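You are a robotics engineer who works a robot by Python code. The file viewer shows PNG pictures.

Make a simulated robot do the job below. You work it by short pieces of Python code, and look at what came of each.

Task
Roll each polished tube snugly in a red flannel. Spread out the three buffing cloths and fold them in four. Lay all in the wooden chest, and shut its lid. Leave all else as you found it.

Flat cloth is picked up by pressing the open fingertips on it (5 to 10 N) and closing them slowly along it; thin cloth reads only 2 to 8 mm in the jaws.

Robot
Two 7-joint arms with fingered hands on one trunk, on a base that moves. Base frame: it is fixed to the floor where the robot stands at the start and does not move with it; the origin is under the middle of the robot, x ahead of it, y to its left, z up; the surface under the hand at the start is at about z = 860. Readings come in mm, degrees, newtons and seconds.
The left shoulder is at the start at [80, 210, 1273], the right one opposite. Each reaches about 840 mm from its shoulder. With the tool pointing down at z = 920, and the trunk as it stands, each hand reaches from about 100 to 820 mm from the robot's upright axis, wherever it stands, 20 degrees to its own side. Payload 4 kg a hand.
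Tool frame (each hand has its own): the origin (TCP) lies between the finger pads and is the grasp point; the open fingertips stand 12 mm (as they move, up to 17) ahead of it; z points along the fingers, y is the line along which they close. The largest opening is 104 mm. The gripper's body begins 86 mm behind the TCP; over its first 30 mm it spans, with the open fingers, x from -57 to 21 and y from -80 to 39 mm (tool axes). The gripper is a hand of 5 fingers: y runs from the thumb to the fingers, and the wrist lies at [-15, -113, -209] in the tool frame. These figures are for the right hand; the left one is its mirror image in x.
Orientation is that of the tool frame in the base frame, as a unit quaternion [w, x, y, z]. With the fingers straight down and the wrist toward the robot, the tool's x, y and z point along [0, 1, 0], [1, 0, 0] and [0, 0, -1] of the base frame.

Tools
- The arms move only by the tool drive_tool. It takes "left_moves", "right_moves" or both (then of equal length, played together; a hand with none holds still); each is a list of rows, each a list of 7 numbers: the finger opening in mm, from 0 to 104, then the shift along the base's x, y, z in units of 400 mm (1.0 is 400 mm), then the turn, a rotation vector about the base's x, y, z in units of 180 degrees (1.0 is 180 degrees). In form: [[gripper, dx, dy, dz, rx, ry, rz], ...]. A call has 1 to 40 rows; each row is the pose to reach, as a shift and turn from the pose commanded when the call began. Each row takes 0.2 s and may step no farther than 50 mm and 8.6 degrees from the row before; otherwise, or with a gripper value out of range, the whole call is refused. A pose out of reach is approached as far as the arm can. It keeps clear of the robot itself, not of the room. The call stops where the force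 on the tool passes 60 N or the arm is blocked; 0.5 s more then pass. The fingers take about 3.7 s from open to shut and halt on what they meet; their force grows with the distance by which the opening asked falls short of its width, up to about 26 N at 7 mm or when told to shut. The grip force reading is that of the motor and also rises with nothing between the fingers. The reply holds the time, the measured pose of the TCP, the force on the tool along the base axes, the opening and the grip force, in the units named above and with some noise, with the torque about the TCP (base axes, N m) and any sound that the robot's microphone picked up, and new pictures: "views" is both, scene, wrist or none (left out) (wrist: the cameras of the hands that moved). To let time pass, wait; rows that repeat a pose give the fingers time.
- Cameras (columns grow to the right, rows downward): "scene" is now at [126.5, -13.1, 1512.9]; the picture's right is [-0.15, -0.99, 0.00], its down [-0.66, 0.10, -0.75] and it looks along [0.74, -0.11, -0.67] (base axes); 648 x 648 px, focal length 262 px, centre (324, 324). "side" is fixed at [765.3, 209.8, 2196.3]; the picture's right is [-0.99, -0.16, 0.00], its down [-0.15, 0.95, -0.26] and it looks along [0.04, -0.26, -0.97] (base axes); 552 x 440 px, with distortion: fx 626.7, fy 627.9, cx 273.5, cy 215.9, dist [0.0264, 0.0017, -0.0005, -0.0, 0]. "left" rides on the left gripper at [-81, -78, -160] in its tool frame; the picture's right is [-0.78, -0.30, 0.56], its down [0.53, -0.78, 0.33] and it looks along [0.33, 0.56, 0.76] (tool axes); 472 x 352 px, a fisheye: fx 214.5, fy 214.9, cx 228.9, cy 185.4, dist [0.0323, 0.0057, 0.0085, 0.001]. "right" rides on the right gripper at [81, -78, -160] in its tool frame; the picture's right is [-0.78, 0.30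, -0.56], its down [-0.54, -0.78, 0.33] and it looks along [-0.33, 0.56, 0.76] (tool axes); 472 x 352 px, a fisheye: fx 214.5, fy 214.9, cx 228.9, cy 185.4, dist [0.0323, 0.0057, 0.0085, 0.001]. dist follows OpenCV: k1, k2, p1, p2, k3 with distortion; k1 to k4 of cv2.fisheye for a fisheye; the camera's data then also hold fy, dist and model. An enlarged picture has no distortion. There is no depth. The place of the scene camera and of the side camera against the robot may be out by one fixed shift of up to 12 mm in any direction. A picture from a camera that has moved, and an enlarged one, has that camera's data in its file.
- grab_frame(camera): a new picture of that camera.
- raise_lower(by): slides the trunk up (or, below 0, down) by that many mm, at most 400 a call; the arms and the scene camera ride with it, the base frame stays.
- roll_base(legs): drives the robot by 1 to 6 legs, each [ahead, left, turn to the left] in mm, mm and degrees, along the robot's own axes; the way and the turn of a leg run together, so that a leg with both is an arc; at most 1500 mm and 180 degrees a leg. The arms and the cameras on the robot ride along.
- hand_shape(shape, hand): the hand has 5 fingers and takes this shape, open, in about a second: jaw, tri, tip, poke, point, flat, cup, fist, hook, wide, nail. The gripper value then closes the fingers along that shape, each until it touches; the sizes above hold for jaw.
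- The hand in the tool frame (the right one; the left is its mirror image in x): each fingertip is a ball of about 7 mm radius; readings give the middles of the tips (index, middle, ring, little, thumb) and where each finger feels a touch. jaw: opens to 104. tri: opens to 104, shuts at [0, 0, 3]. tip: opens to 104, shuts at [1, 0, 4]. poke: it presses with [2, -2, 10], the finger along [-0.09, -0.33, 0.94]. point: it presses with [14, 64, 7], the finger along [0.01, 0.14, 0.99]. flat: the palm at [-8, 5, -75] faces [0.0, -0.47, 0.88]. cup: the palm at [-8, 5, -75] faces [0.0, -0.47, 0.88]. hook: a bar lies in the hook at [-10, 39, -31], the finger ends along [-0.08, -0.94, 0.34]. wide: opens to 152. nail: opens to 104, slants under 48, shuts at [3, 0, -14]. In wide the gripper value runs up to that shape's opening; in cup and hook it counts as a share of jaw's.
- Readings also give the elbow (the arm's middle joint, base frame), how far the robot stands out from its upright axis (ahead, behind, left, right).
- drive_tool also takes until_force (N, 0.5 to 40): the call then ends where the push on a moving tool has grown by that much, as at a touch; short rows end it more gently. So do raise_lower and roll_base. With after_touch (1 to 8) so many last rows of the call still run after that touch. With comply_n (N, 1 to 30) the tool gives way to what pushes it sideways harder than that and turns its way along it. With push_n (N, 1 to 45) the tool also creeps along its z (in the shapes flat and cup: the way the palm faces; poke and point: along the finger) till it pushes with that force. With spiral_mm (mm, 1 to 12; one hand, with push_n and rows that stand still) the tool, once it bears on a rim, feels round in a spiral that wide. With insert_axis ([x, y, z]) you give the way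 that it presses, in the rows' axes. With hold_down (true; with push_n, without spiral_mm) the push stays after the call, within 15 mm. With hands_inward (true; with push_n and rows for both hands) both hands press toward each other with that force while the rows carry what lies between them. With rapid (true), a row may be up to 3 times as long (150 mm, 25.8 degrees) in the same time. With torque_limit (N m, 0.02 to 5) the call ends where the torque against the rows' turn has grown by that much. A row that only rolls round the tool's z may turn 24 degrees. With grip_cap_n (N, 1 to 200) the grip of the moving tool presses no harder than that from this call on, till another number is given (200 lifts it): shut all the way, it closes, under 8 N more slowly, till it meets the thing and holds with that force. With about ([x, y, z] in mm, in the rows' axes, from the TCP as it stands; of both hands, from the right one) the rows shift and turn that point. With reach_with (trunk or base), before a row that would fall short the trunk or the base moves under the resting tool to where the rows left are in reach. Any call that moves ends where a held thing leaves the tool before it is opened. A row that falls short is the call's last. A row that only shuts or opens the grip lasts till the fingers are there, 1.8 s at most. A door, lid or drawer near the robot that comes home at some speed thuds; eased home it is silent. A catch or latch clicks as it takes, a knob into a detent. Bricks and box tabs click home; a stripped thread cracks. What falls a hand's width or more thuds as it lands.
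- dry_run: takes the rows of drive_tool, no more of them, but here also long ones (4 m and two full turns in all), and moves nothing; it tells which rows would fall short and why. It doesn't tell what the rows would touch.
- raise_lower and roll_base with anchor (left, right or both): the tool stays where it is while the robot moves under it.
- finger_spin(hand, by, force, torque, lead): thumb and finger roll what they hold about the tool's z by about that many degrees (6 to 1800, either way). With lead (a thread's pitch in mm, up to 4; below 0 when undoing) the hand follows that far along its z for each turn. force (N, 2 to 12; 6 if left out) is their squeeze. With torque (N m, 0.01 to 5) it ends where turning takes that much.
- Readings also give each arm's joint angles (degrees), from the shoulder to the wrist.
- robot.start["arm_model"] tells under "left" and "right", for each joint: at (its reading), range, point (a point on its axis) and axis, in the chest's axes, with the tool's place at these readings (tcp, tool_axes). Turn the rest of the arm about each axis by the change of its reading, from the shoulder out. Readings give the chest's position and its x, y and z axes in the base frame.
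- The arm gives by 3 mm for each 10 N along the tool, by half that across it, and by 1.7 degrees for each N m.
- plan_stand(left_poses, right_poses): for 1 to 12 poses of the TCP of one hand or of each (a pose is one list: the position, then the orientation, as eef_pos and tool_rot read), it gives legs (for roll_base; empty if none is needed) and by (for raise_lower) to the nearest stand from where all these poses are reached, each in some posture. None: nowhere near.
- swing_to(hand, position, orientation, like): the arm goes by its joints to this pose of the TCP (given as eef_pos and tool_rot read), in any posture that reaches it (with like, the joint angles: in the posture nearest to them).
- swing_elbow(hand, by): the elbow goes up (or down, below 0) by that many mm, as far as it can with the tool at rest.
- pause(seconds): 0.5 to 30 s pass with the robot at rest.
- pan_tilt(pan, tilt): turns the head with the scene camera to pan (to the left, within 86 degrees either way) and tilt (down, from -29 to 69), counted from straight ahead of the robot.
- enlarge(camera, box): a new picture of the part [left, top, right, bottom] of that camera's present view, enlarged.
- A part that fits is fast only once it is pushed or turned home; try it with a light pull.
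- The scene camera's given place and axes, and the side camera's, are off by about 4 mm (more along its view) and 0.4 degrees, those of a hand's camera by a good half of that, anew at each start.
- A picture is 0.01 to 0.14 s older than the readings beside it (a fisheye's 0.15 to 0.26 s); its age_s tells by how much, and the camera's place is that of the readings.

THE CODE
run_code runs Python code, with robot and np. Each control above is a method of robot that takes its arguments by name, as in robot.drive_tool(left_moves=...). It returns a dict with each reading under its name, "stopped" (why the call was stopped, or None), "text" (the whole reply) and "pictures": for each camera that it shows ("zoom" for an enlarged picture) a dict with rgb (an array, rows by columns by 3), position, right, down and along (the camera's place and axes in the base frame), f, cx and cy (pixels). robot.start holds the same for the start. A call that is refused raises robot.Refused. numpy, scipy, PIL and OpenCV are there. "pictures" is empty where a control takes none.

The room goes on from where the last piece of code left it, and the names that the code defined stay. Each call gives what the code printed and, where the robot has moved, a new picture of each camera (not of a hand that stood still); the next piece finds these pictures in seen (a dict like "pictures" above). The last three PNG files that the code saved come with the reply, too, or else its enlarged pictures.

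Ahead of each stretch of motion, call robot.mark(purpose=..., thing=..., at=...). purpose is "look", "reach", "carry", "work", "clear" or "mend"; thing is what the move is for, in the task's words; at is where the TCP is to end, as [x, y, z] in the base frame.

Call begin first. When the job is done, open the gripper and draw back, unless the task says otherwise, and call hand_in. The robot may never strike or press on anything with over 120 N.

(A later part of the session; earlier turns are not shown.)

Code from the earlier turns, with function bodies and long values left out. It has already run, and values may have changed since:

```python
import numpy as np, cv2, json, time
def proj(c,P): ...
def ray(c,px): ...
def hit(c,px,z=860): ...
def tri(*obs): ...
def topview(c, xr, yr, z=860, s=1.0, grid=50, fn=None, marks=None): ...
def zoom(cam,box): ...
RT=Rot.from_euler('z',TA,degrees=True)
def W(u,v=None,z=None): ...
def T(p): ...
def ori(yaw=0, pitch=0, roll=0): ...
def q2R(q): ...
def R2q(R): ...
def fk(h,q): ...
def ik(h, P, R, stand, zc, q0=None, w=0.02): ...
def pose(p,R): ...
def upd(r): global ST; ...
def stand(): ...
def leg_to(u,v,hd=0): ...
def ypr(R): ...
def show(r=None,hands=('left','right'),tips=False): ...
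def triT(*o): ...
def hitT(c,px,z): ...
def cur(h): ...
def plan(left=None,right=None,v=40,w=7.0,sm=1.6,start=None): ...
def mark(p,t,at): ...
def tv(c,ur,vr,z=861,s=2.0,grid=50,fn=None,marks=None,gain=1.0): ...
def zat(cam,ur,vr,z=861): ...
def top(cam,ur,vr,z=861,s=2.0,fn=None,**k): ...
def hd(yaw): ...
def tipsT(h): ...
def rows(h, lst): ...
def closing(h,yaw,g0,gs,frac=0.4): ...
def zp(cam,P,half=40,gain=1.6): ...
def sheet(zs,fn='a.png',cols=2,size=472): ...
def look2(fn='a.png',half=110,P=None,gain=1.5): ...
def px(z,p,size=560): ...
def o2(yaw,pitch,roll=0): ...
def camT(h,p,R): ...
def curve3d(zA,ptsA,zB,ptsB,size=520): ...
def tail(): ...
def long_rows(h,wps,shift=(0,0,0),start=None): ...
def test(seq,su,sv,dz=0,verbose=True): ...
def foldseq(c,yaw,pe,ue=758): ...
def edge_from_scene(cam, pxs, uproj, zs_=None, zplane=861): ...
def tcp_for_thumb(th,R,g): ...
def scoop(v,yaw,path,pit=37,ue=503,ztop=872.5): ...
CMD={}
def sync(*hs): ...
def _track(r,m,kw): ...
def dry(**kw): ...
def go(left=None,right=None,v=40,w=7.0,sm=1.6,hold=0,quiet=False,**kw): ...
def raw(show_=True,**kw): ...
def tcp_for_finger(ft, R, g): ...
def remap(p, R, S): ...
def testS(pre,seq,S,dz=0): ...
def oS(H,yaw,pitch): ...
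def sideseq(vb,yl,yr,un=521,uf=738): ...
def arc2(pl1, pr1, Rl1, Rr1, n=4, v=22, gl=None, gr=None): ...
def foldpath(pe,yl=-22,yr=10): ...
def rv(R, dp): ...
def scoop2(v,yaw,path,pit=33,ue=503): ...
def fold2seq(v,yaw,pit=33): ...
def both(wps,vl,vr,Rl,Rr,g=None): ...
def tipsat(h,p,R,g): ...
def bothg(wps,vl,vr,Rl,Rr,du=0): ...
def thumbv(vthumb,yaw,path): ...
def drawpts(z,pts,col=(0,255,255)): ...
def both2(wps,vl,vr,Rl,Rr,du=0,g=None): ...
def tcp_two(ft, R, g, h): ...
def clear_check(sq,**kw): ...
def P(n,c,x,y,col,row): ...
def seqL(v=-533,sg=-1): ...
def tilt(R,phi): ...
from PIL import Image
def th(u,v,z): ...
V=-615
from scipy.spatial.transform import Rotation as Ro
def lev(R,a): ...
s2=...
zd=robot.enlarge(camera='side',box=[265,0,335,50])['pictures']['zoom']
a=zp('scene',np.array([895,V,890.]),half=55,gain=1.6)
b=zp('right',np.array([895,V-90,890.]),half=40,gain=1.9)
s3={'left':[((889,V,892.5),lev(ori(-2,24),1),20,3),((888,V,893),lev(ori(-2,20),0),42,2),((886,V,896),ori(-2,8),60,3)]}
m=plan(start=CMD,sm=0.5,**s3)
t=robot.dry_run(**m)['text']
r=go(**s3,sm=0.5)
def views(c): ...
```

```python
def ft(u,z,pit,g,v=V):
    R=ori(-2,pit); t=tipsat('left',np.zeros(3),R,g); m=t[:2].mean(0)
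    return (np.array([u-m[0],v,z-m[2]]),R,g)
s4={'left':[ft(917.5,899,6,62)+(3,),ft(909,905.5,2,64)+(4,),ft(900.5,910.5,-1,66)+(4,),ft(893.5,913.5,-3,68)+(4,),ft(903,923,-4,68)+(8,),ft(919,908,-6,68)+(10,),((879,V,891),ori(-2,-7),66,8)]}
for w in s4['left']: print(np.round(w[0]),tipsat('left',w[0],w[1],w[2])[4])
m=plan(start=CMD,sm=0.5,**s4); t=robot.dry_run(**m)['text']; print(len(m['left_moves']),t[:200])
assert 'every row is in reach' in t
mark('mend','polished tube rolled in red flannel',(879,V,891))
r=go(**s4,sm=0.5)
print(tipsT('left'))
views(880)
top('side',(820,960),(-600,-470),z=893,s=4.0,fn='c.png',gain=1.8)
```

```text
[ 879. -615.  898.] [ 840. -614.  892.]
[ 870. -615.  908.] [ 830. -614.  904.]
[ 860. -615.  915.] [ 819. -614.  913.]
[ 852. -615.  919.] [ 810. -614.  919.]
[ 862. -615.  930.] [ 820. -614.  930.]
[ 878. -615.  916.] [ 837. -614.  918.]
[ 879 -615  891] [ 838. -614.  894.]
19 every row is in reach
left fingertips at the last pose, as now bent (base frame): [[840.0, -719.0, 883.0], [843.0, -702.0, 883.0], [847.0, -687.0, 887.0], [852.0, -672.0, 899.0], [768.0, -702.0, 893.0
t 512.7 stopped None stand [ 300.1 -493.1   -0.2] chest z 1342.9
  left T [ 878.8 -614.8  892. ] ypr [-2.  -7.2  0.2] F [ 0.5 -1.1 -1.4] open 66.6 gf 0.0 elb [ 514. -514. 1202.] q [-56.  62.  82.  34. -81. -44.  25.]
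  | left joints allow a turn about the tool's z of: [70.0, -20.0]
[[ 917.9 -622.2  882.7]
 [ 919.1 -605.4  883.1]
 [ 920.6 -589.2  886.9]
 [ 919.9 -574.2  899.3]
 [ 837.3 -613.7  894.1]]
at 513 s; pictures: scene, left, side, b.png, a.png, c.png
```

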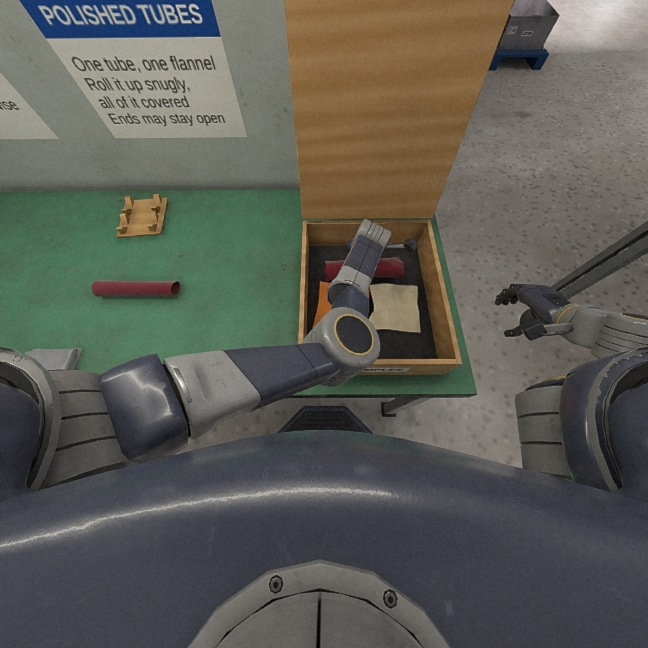

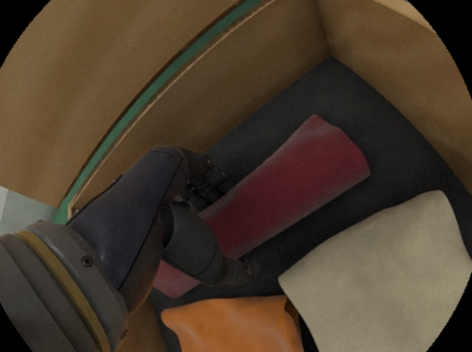

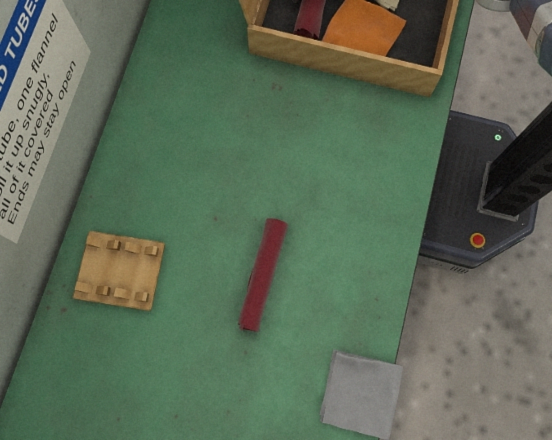

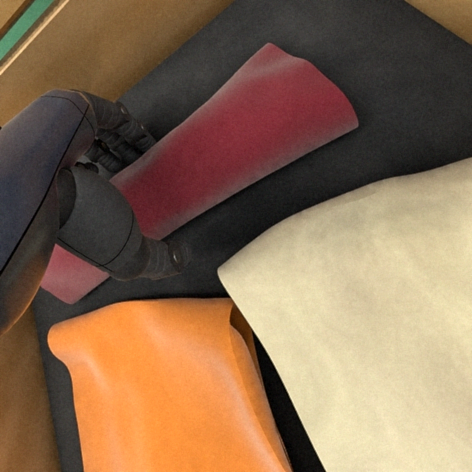

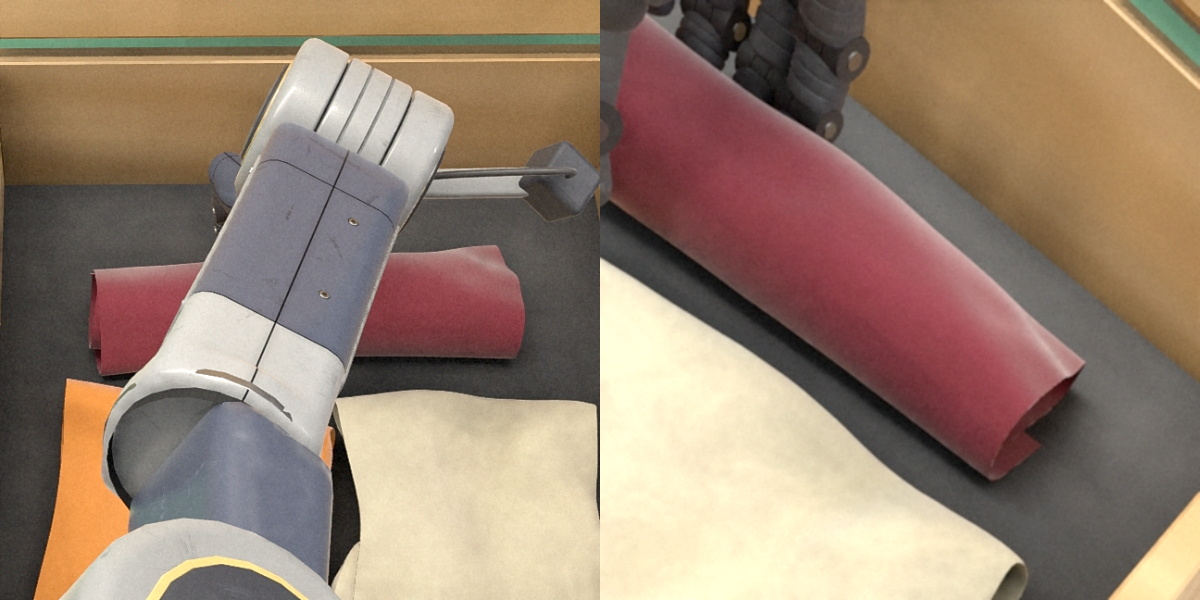

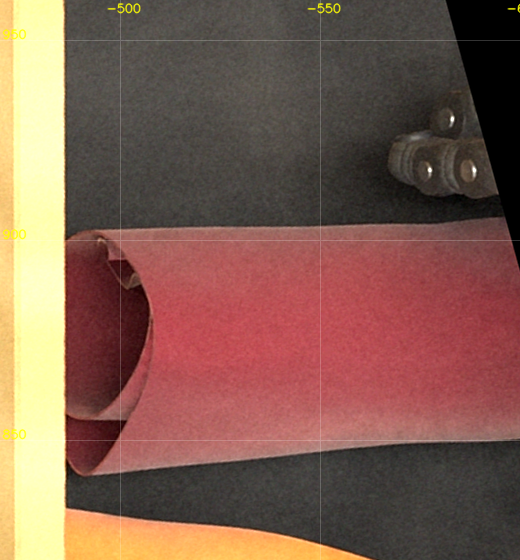

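```python
V=-609
Rp=ori(-1,-7)
r=go(left=[((881,V,890.5),Rp,50,3),((882,V,890),Rp,20,3)],hold=2,grip_cap_n=18,sm=0.5)
print(tipsT('left'))
assert 30<r['left_opening']<42
s5={'left':[((884,V,905),Rp,20,7),((900,V,935),ori(-3,5),20,12),((924,V,950),lev(ori(-4,20),2),20,12),((931,V,940),lev(ori(-4,26),3),20,7)]}
m=plan(start=CMD,sm=0.8,**s5); t=robot.dry_run(**m)['text']; print(len(m['left_moves']),t[:200])
assert 'every row is in reach' in t
r=go(**s5,sm=0.8)
views(925)
```

```text
t 515.4 stopped None stand [ 300.1 -493.1   -0.2] chest z 1342.9
  left T [ 881.8 -609.4  890.9] ypr [-1.  -6.8  0.3] F [ 0.9 -0.8 -2.3] open 31.6 gf 17.9 elb [ 515. -513. 1200.] q [-56.  62.  82.  34. -81. -44.  26.]
  | left_mean force: [0.84, -0.99, -2.22]
  | left_touch: [[-5.5, 22.0, -4.1], [11.0, 18.0, -0.8], -, -, [-1.5, -14.8, -4.6]]
  | right_mean force: [-0.69, 0.08, -0.44]
  | left joints allow a turn about the tool's z of: [70.0, -20.0]
[[ 905.6 -614.7  884.2]
 [ 904.9 -598.9  884.3]
 [ 906.4 -583.5  888.8]
 [ 905.  -566.8  900.4]
 [ 861.4 -611.   891.4]]
10 every row is in reach
left fingertips at the last pose, as now bent (base frame): [[880.0, -717.0, 947.0], [882.0, -701.0, 948.0], [884.0, -686.0, 952.0], [879.0, -669.0, 963.0], [841.0, -706.0, 930.0
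t 517.8 stopped None stand [ 300.1 -493.1   -0.2] chest z 1343.5
  left T [ 930.3 -609.   941. ] ypr [-4.  25.8  3. ] F [-2.  -1.1 -4.6] open 30.4 gf 18.2 elb [ 457. -490. 1138.] q [-66.  48.  67.  47. -95. -22.  54.]
  | left_touch: [[-5.4, 19.7, -2.3], [9.7, 17.3, -0.4], -, -, [-1.1, -15.3, -3.7]]
  | left joints allow a turn about the tool's z of: [0.0, -40.0]
at 518 s; pictures: scene, left, side, b.png, c.png, a.png
```

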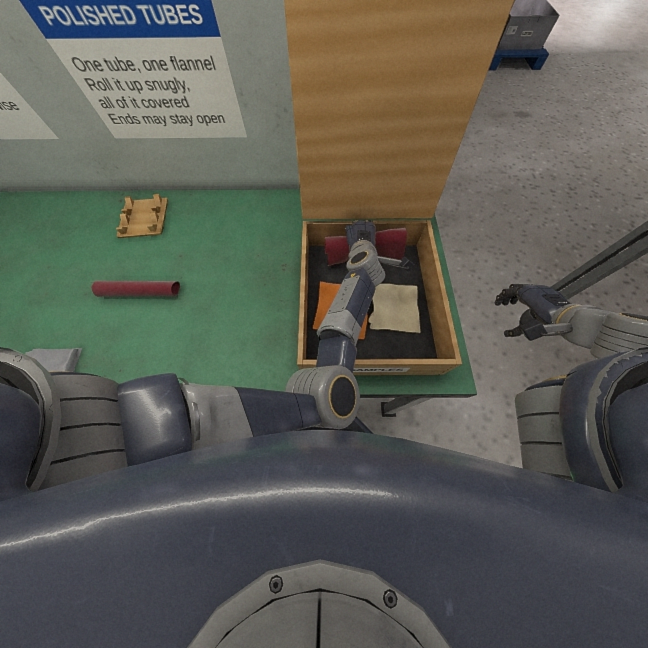

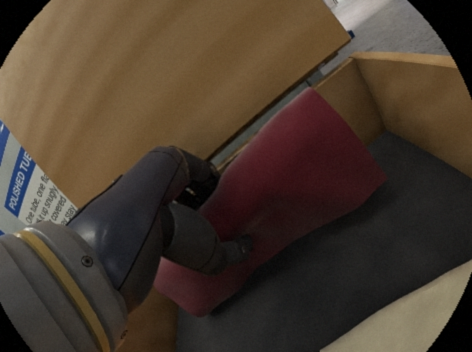

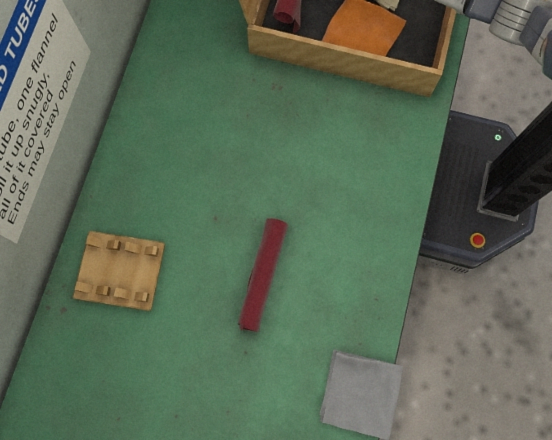

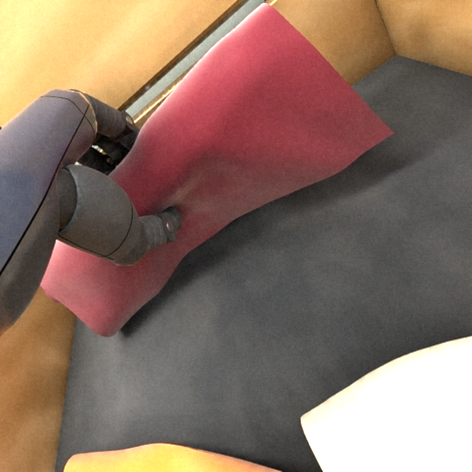

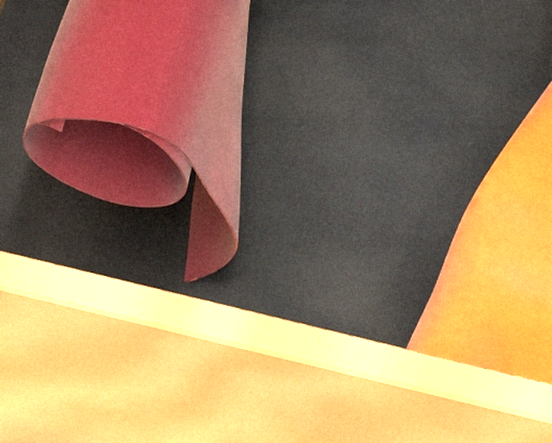

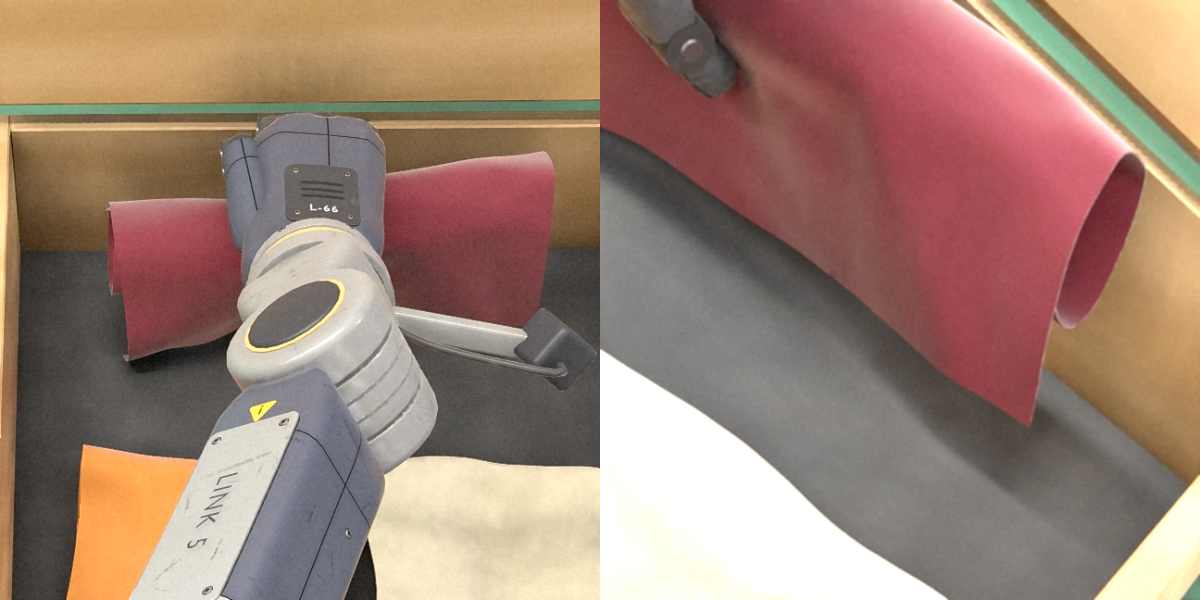

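```python
zs=robot.enlarge(camera='scene',box=[315,205,415,305])['pictures']['zoom']
zl=robot.enlarge(camera='left',box=[150,70,432,352])['pictures']['zoom']
zr=robot.enlarge(camera='right',box=[90,0,230,140])['pictures']['zoom']
zd=robot.enlarge(camera='side',box=[255,0,325,50])['pictures']['zoom']
for z,n in ((zs,'a'),(zr,'b'),(zd,'c')):
    Image.fromarray(np.clip(z['rgb']*1.8,0,255).astype('uint8')).save(n+'.png')
```

```text
at 518 s; pictures: a.png, b.png, c.png
```

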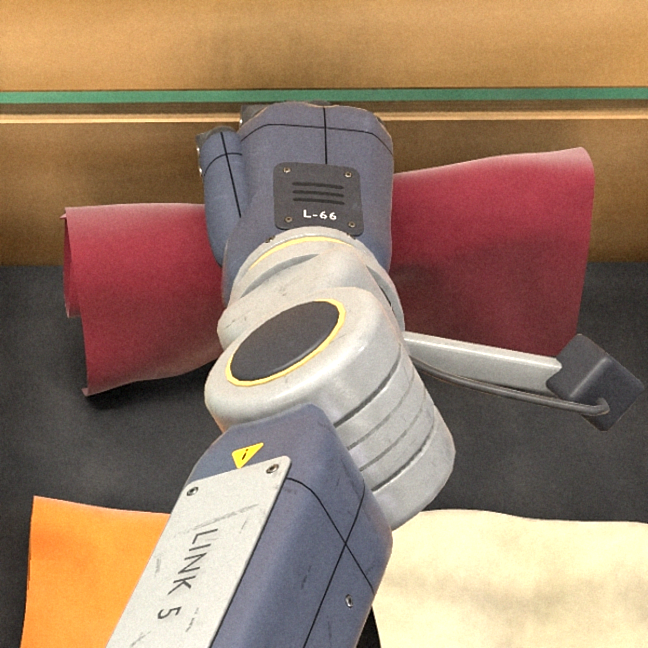

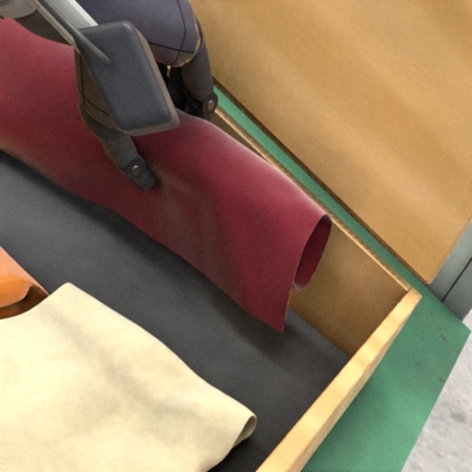

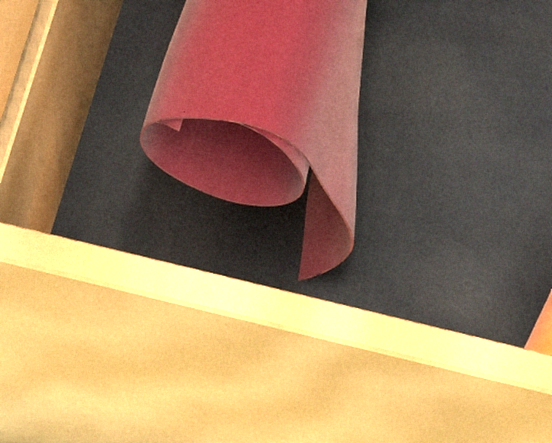

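```python
print('left end centre',triT((zs,(70,262)),(zd,(224,163))))
print('left corner',triT((zs,(82,389)),(zd,(299,281))))
print('right top',triT((zs,(580,148)),(zr,(327,214))))
print('right centre',triT((zs,(584,208)),(zr,(312,252))))
print('right corner',triT((zs,(574,352)),(zr,(282,333))))
Image.fromarray(np.clip(zl['rgb']*1.6,0,255).astype('uint8')).save('a.png')
```

```text
left end centre (array([ 932.6, -500.7,  926.5]), array([2.2, 2.2]))
left corner (array([ 909.6, -507. ,  862.2]), array([1.6, 1.6]))
right top (array([ 947.7, -724.2,  984.9]), array([1.6, 1.6]))
right centre (array([ 933.2, -729.3,  962.2]), array([0., 0.]))
right corner (array([ 902.4, -738.1,  902.9]), array([1.4, 1.4]))
at 518 s; pictures: a.png
```

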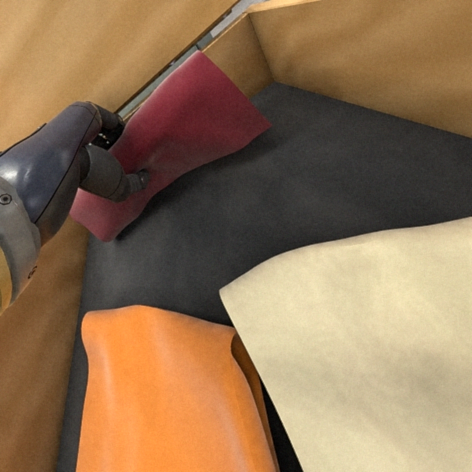

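```python
s6={'left':[((931,V,926),lev(ori(-4,26),7),20,7),((914,V,910),lev(ori(-4,26),7),20,6),((893,V,898),lev(ori(-4,25),6),20,6),((880,V,893.5),lev(ori(-4,24),5),20,5)]}
m=plan(start=CMD,sm=0.8,**s6); t=robot.dry_run(**m)['text']; print(len(m['left_moves']),t[:200])
assert 'every row is in reach' in t
r=go(**s6,sm=0.8)
print(tipsT('left'))
views(880)
```

```text
14 every row is in reach
left fingertips at the last pose, as now bent (base frame): [[828.0, -712.0, 899.0], [830.0, -696.0, 901.0], [832.0, -680.0, 906.0], [828.0, -664.0, 917.0], [790.0, -700.0, 884.0
t 521.3 stopped None stand [ 300.1 -493.1   -0.2] chest z 1343.8
  left T [ 878.9 -609.1  895.2] ypr [-4.3 23.5  5. ] F [-1.1 -1.6 -6. ] open 30.4 gf 18.0 elb [ 423. -474. 1116.] q [-73.  42.  67.  49. -97. -26.  61.]
  | left_touch: [[-6.8, 19.5, -3.7], [10.0, 17.4, -0.3], -, -, [-0.9, -13.9, -2.0]]
  | left joints allow a turn about the tool's z of: [0.0, -50.0]
[[ 900.7 -617.5  899.9]
 [ 901.1 -600.2  902.3]
 [ 901.4 -585.2  906.9]
 [ 896.2 -568.9  918.4]
 [ 861.  -608.8  885.2]]
at 521 s; pictures: scene, left, side, b.png, c.png, a.png
```

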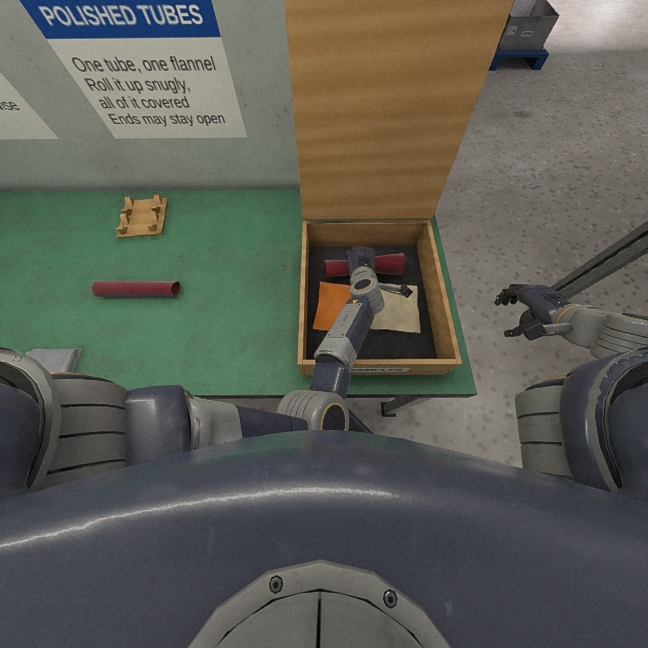

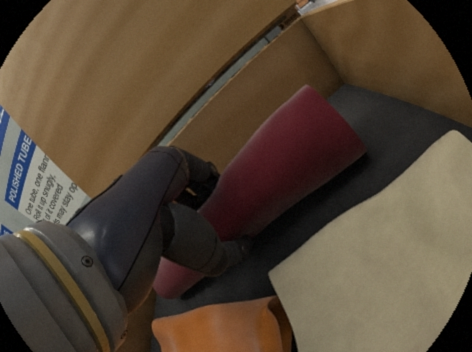

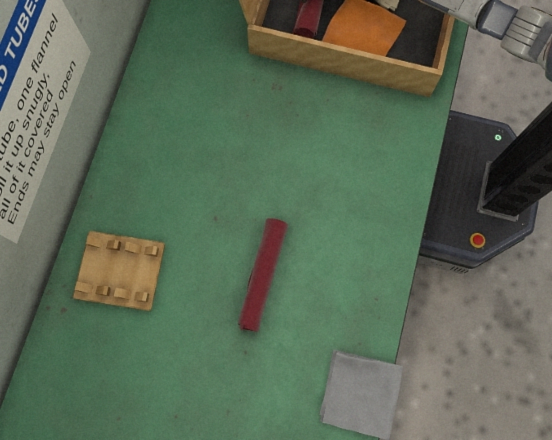

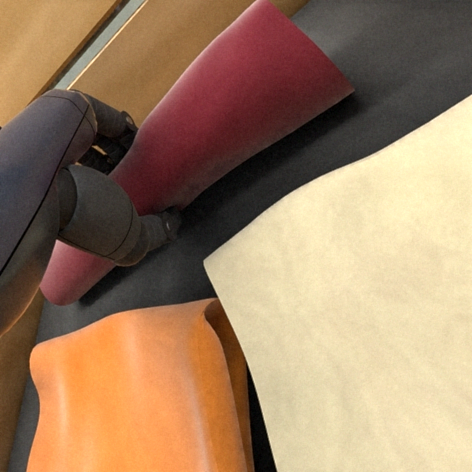

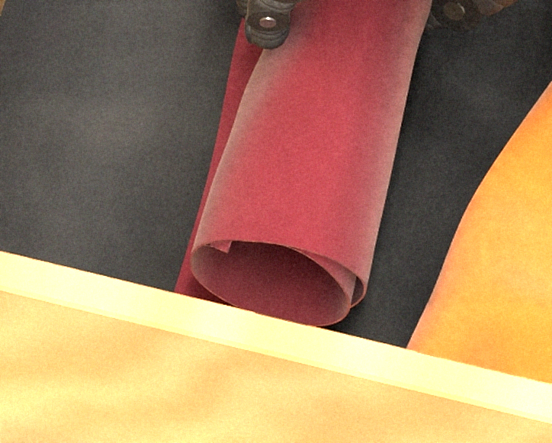

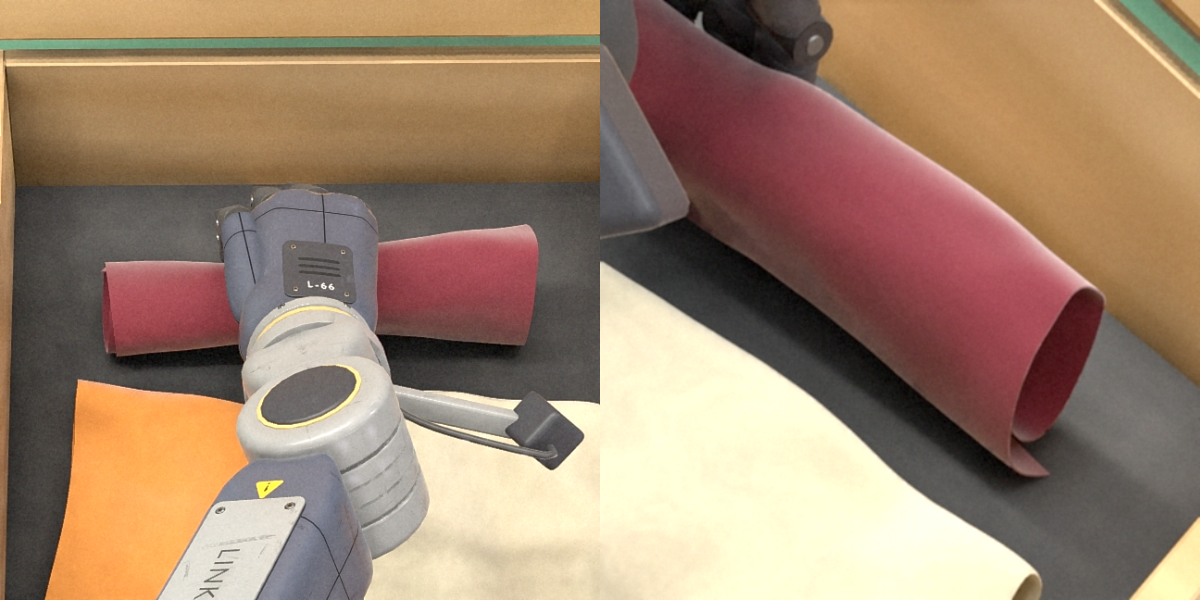

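```python
s7={'left':[((874,V,891),lev(ori(-6,22),9),20,3),((872,V,891),lev(ori(-6,20),8),36,1.0),((870,V,892),lev(ori(-6,16),5),46,1.2),((869,V,896),lev(ori(-5,8),2),60,2.5)]}
m=plan(start=CMD,sm=0.5,**s7); t=robot.dry_run(**m)['text']; print(np.round(m['left_moves'],1)[:,0],t[:200])
assert 'every row is in reach' in t
r=go(**s7,sm=0.5)
print(tipsT('left'))
views(872)
```

```text
[20.  20.  24.1 29.8 35.5 40.7 45.8 51.4 57.1 60. ] every row is in reach
left fingertips at the last pose, as now bent (base frame): [[818.0, -711.0, 896.0], [820.0, -694.0, 897.0], [824.0, -679.0, 901.0], [823.0, -663.0, 913.0], [777.0, -699.0, 892.0
t 524.0 stopped None stand [ 300.1 -493.1   -0.2] chest z 1344.5
  left T [ 867.9 -609.6  897.1] ypr [-5.2  7.8  2.1] F [ 0.6 -1.5 -1. ] open 60.4 gf 0.0 elb [ 444. -516. 1165.] q [-70.  54.  82.  51. -76. -31.  24.]
  | left joints allow a turn about the tool's z of: [0.0, -50.0]
[[ 903.9 -619.3  897.4]
 [ 906.1 -601.7  898.6]
 [ 907.  -585.6  902.4]
 [ 908.3 -572.4  916.7]
 [ 831.2 -606.1  888.9]]
at 524 s; pictures: scene, left, side, b.png, c.png, a.png
```

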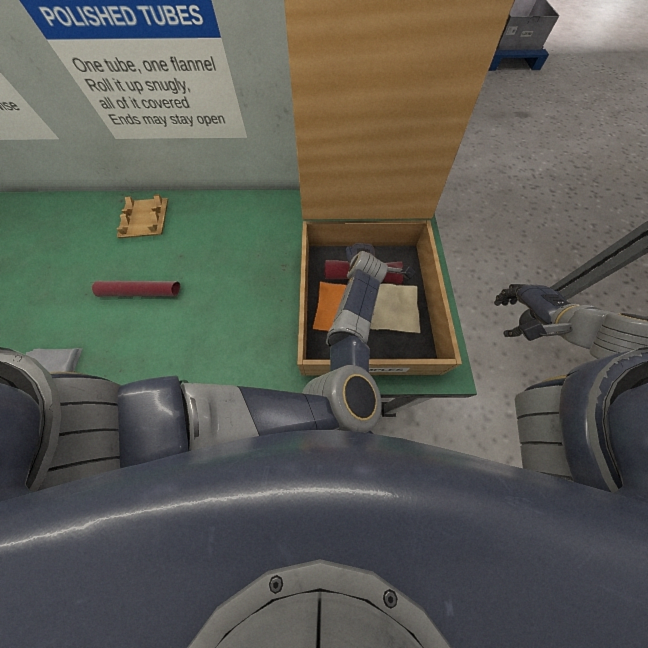

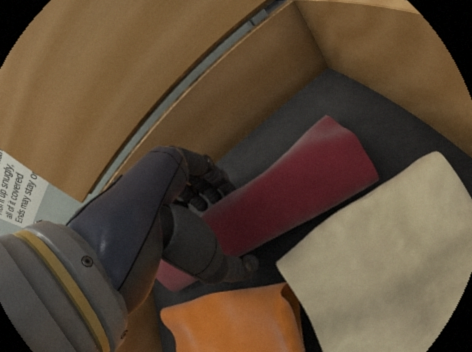

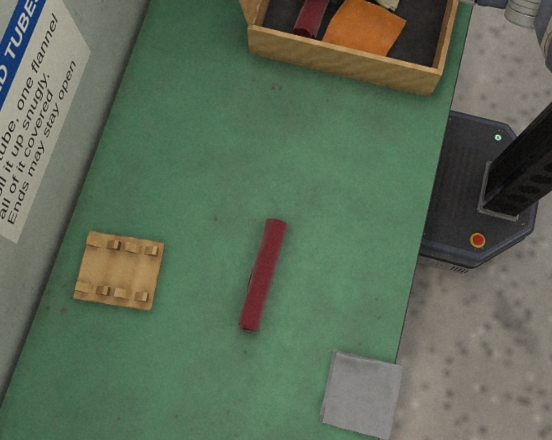

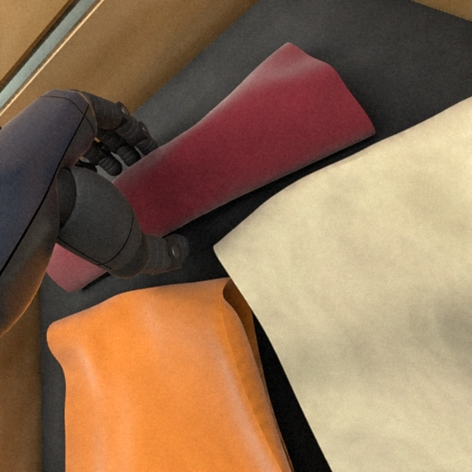

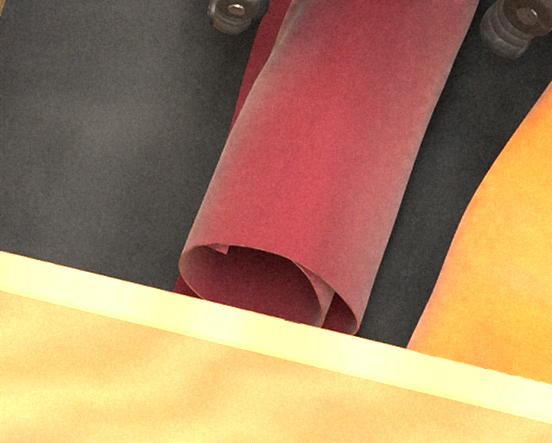

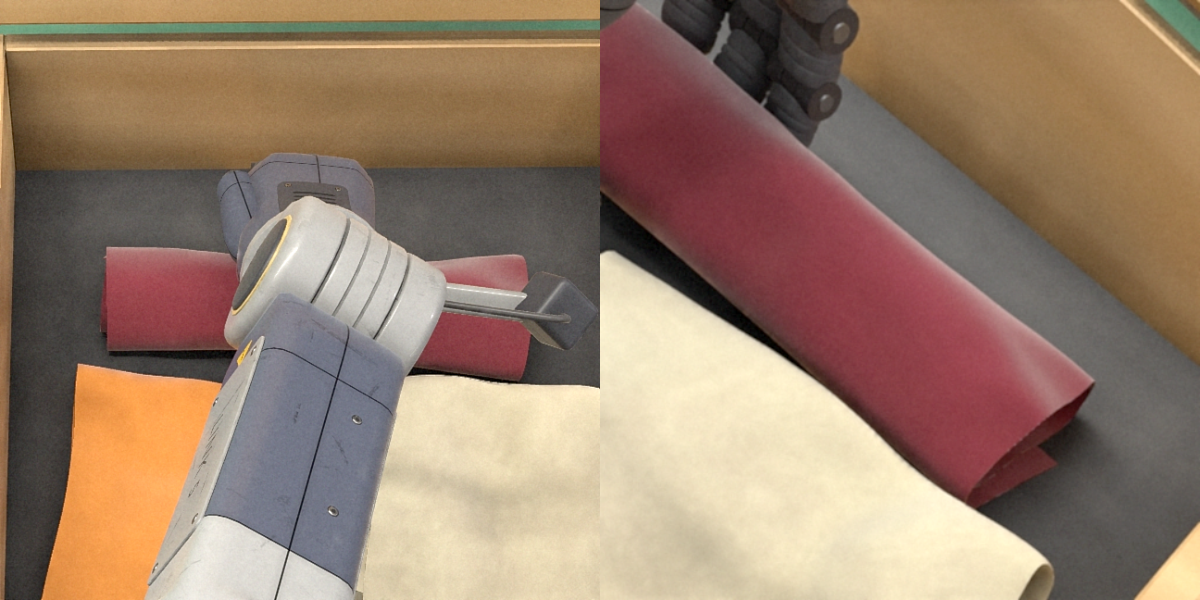

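```python
top('side',(740,900),(-100,230),z=880,s=3.0,fn='c.png',gain=1.6)
Rp1=ori(0,-7)
s8={'left':[((868,V,935),ori(-4,6),62,12),((862,-590,1010),ori(-3,4),62,24),((835,-300,1030),ori(0,0),62,45),((820,50,985),ori(0,-5),64,45),((820,70,930),Rp1,66,22)]}
m=plan(start=CMD,sm=1.3,**s8); t=robot.dry_run(**m)['text']; print(len(m['left_moves']),t[:200])
assert 'every row is in reach' in t
mark('reach','polished tube rolled in red flannel',(820,70,930))
r=go(**s8,sm=1.3)
top('scene',(780,990),(-800,-440),z=893,s=2.5,fn='a.png',gain=1.6)
top('left',(740,900),(-80,200),z=880,s=3.0,fn='b.png',gain=1.6)
```

```text
25 every row is in reach
left fingertips at the last pose, as now bent (base frame): [[857.0, -31.0, 922.0], [859.0, -14.0, 922.0], [861.0, 2.0, 926.0], [867.0, 17.0, 939.0], [784.0, -16.0, 932.0]]
t 530.0 stopped None stand [ 300.1 -493.1   -0.2] chest z 1344.6
  left T [819.2  70.1 930.5] ypr [-0.2 -6.8  0.1] F [ 1.1 -1.7 -2.2] open 66.0 gf 0.1 elb [ 629. -195. 1196.] q [ 24.  61.  74.  44. -30. -70. -75.]
  | left joints allow a turn about the tool's z of: [30.0, -120.0]
at 530 s; pictures: scene, left, side, c.png, a.png, b.png
```

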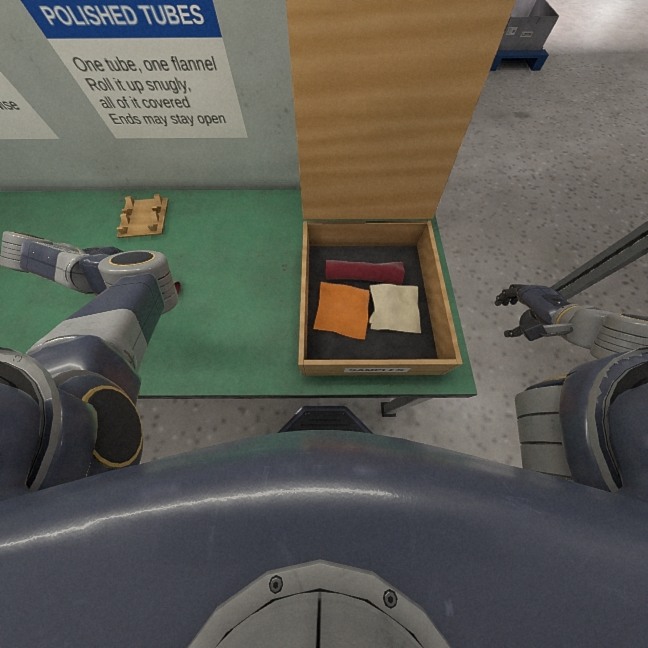

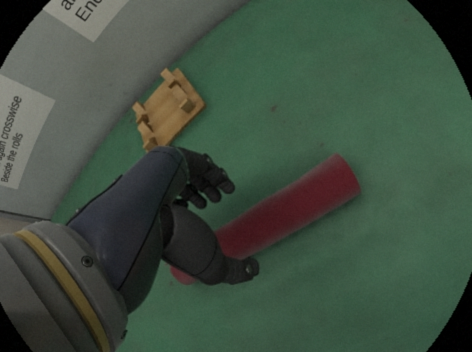

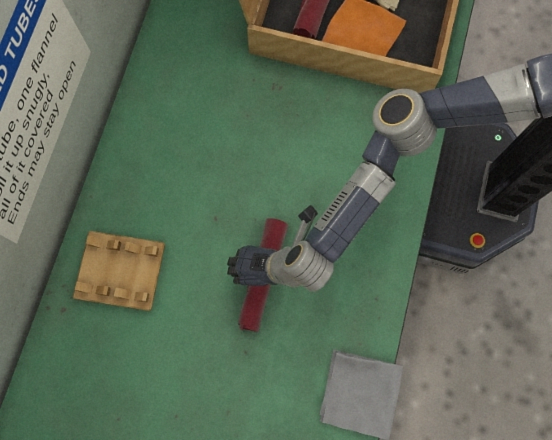

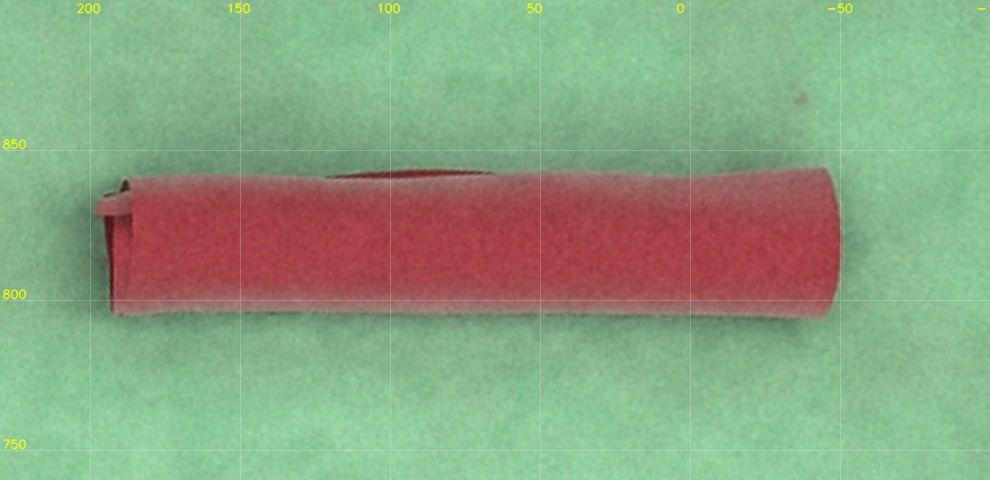

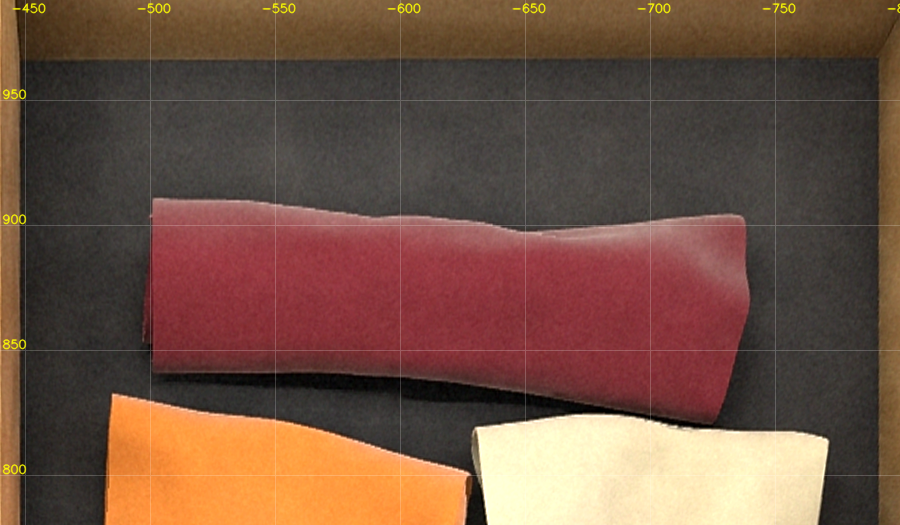

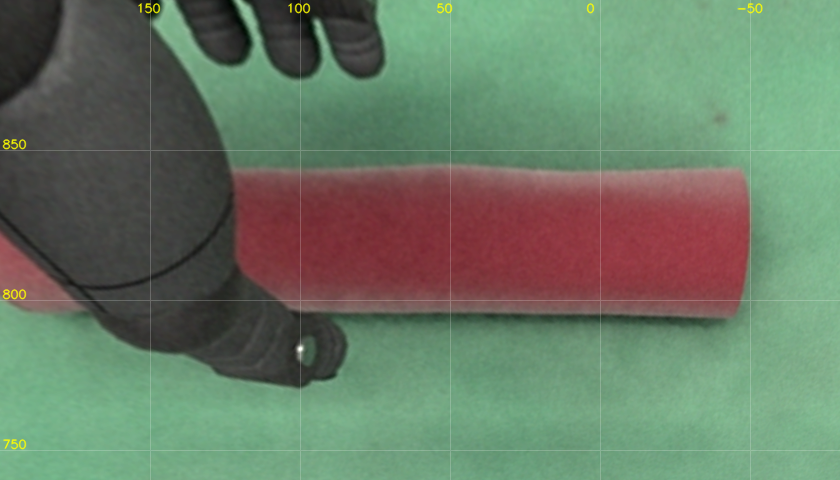

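```python
top('side',(800,950),(-600,-470),z=893,s=4.0,fn='a.png',gain=1.8)
zr=robot.enlarge(camera='right',box=[50,0,190,140])['pictures']['zoom']
Image.fromarray(np.clip(zr['rgb']*1.8,0,255).astype('uint8')).resize((944,944),Image.LANCZOS).save('b.png')
zs=robot.enlarge(camera='scene',box=[320,230,410,320])['pictures']['zoom']
Image.fromarray(np.clip(zs['rgb']*1.8,0,255).astype('uint8')).save('c.png')
print(T(np.array(zr['position'])),T(np.array(zs['position'])))
```

```text
[ 562.45446437 -827.97965284 1166.9       ] [ 400.53166423 -493.12594329 1550.4       ]
at 530 s; pictures: a.png, b.png, c.png
```

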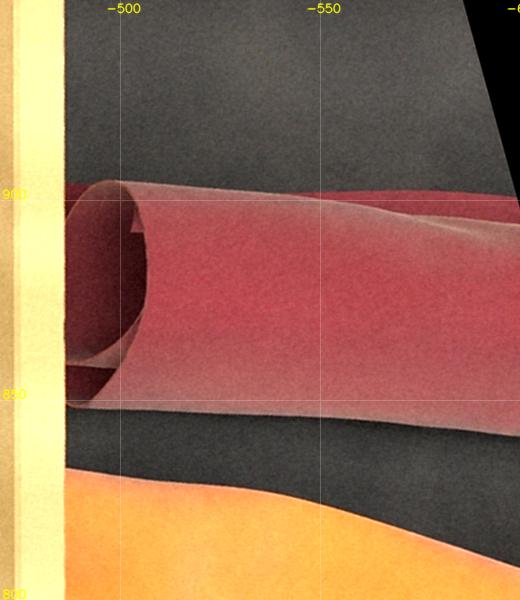

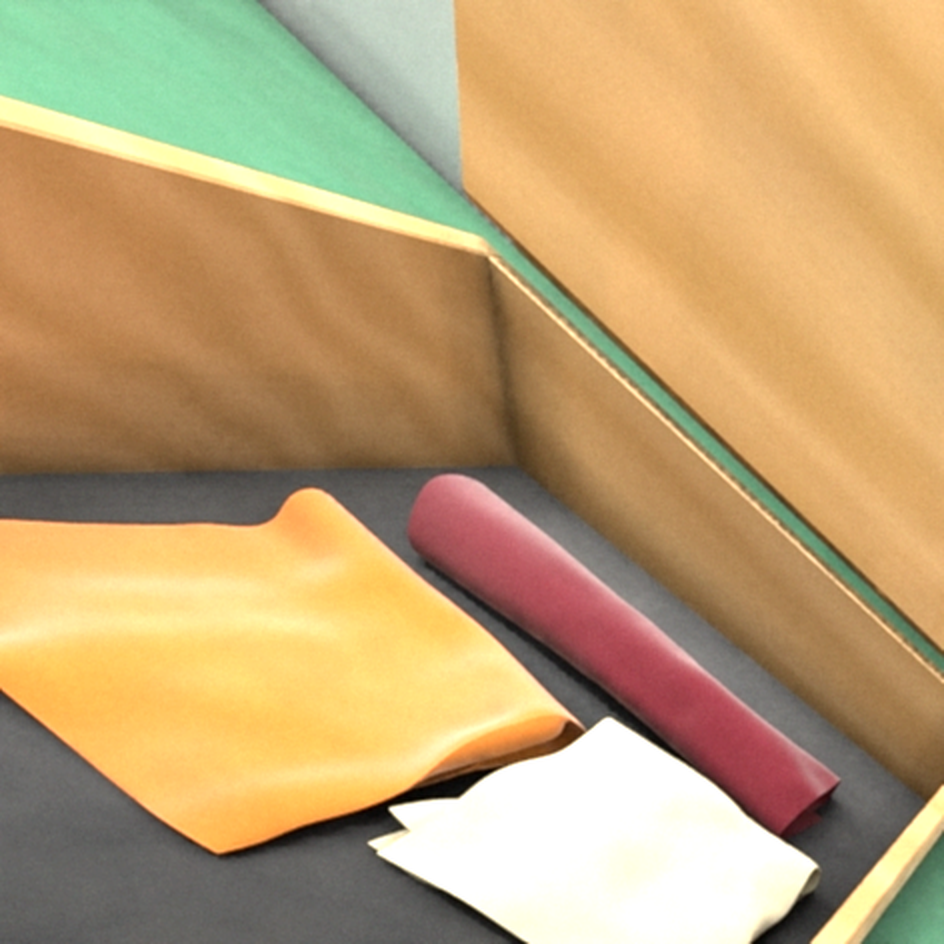

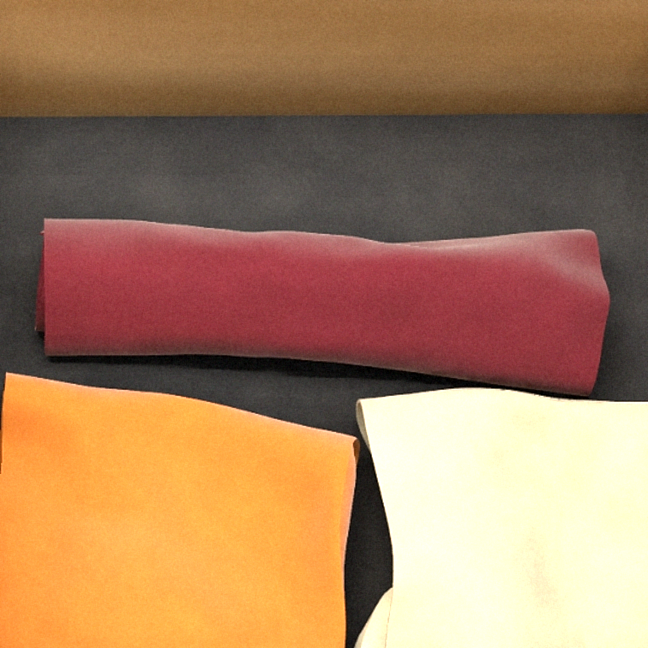

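```python
Rp1=ori(0,-9); V1=73; VP=-662
down=[((820,V1,900),Rp1,66,14),((820,V1,880),Rp1,64,8)]
carry=[((820,V1,890),Rp1,20,6),((818,V1-5,960),ori(0,-6),20,16),((800,-30,1040),ori(0,-4),20,26),((730,-400,1062),ori(0,-4),20,32),((690,-630,1058),ori(0,-4),20,28),((682,VP,1010),ori(0,-4),20,18),((680,VP,945),ori(0,-4),20,14)]
lay=[((676,VP,930),ori(0,-4),20,7),((655,VP,908),ori(0,-5),20,6),((638,VP,894),ori(0,-6),20,6),((628,VP,890),ori(0,-6),20,5)]
m=plan(start=CMD,sm=1.2,left=[(w[0],w[1],w[2],40) for w in down+carry+lay]); t=robot.dry_run(**m)['text']; print(len(m['left_moves']),t[:400])
```

```text
36 every row is in reach
left fingertips at the last pose, as now bent (base frame): [[589.0, -737.0, 882.0], [591.0, -720.0, 883.0], [594.0, -705.0, 886.0], [599.0, -690.0, 899.0], [510.0, -723.0, 892.0]]
at 530 s; pictures: scene, side
```

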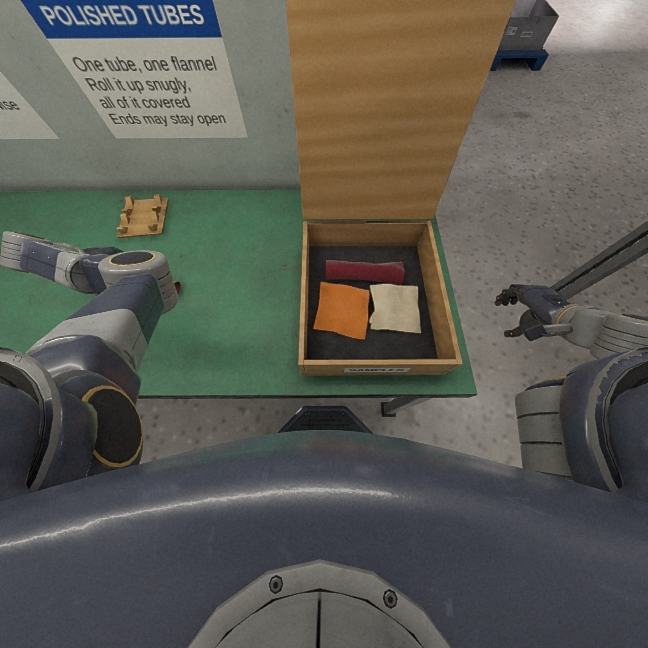

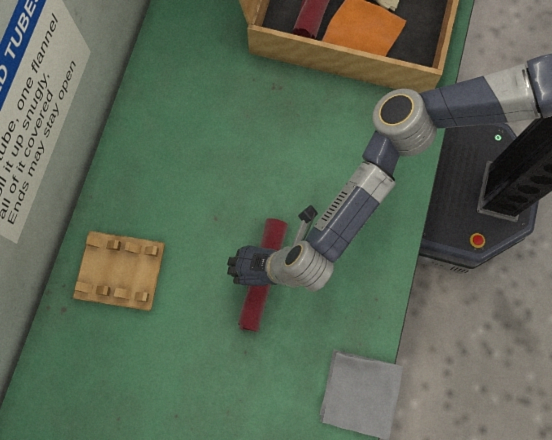

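```python
mark('reach','polished tube rolled in red flannel',(820,V1,876))
r=go(left=down+[((820,V1,877),Rp1,50,3),((820,V1,875.5),Rp1,20,3)],hold=3,grip_cap_n=18,sm=0.6)
print([l for l in r['text'].split('\n') if l.startswith('left_fingertips')]); print(tipsT('left'))
r=robot.enlarge(camera='left',box=[140,100,392,352])
Image.fromarray(np.clip(r['pictures']['zoom']['rgb']*1.6,0,255).astype('uint8')).save('b.png')
```

```text
t 534.4 stopped None stand [ 300.1 -493.1   -0.2] chest z 1344.7
  left T [819.   73.  876.7] ypr [ 0.2 -8.8  0. ] F [-1.  -0.4  1.4] open 34.9 gf 17.7 elb [ 613. -173. 1184.] q [ 30.  59.  72.  31. -31. -60. -72.]
  | left_mean force: [-0.91, -0.6, 1.18]
  | left_touch: [[-6.8, 20.9, 2.0], -, -, -, [0.2, -18.1, 2.3]]
  | right_mean force: [-2.91, 0.29, -0.24]
  | left joints allow a turn about the tool's z of: [10.0, -100.0]
['left_fingertips: [[-5.8, 25.8, 4.2], [10.5, 26.1, 4.1], [27.7, 24.7, 0.4], [43.4, 24.2, -11.4], [-1.2, -24.2, 3.2]]']
[[843.9  67.3 868.6]
 [844.2  83.6 868.7]
 [843.3 100.8 872.5]
 [844.5 116.5 884.3]
 [794.6  71.7 877.2]]
at 534 s; pictures: scene, left, side, b.png
```

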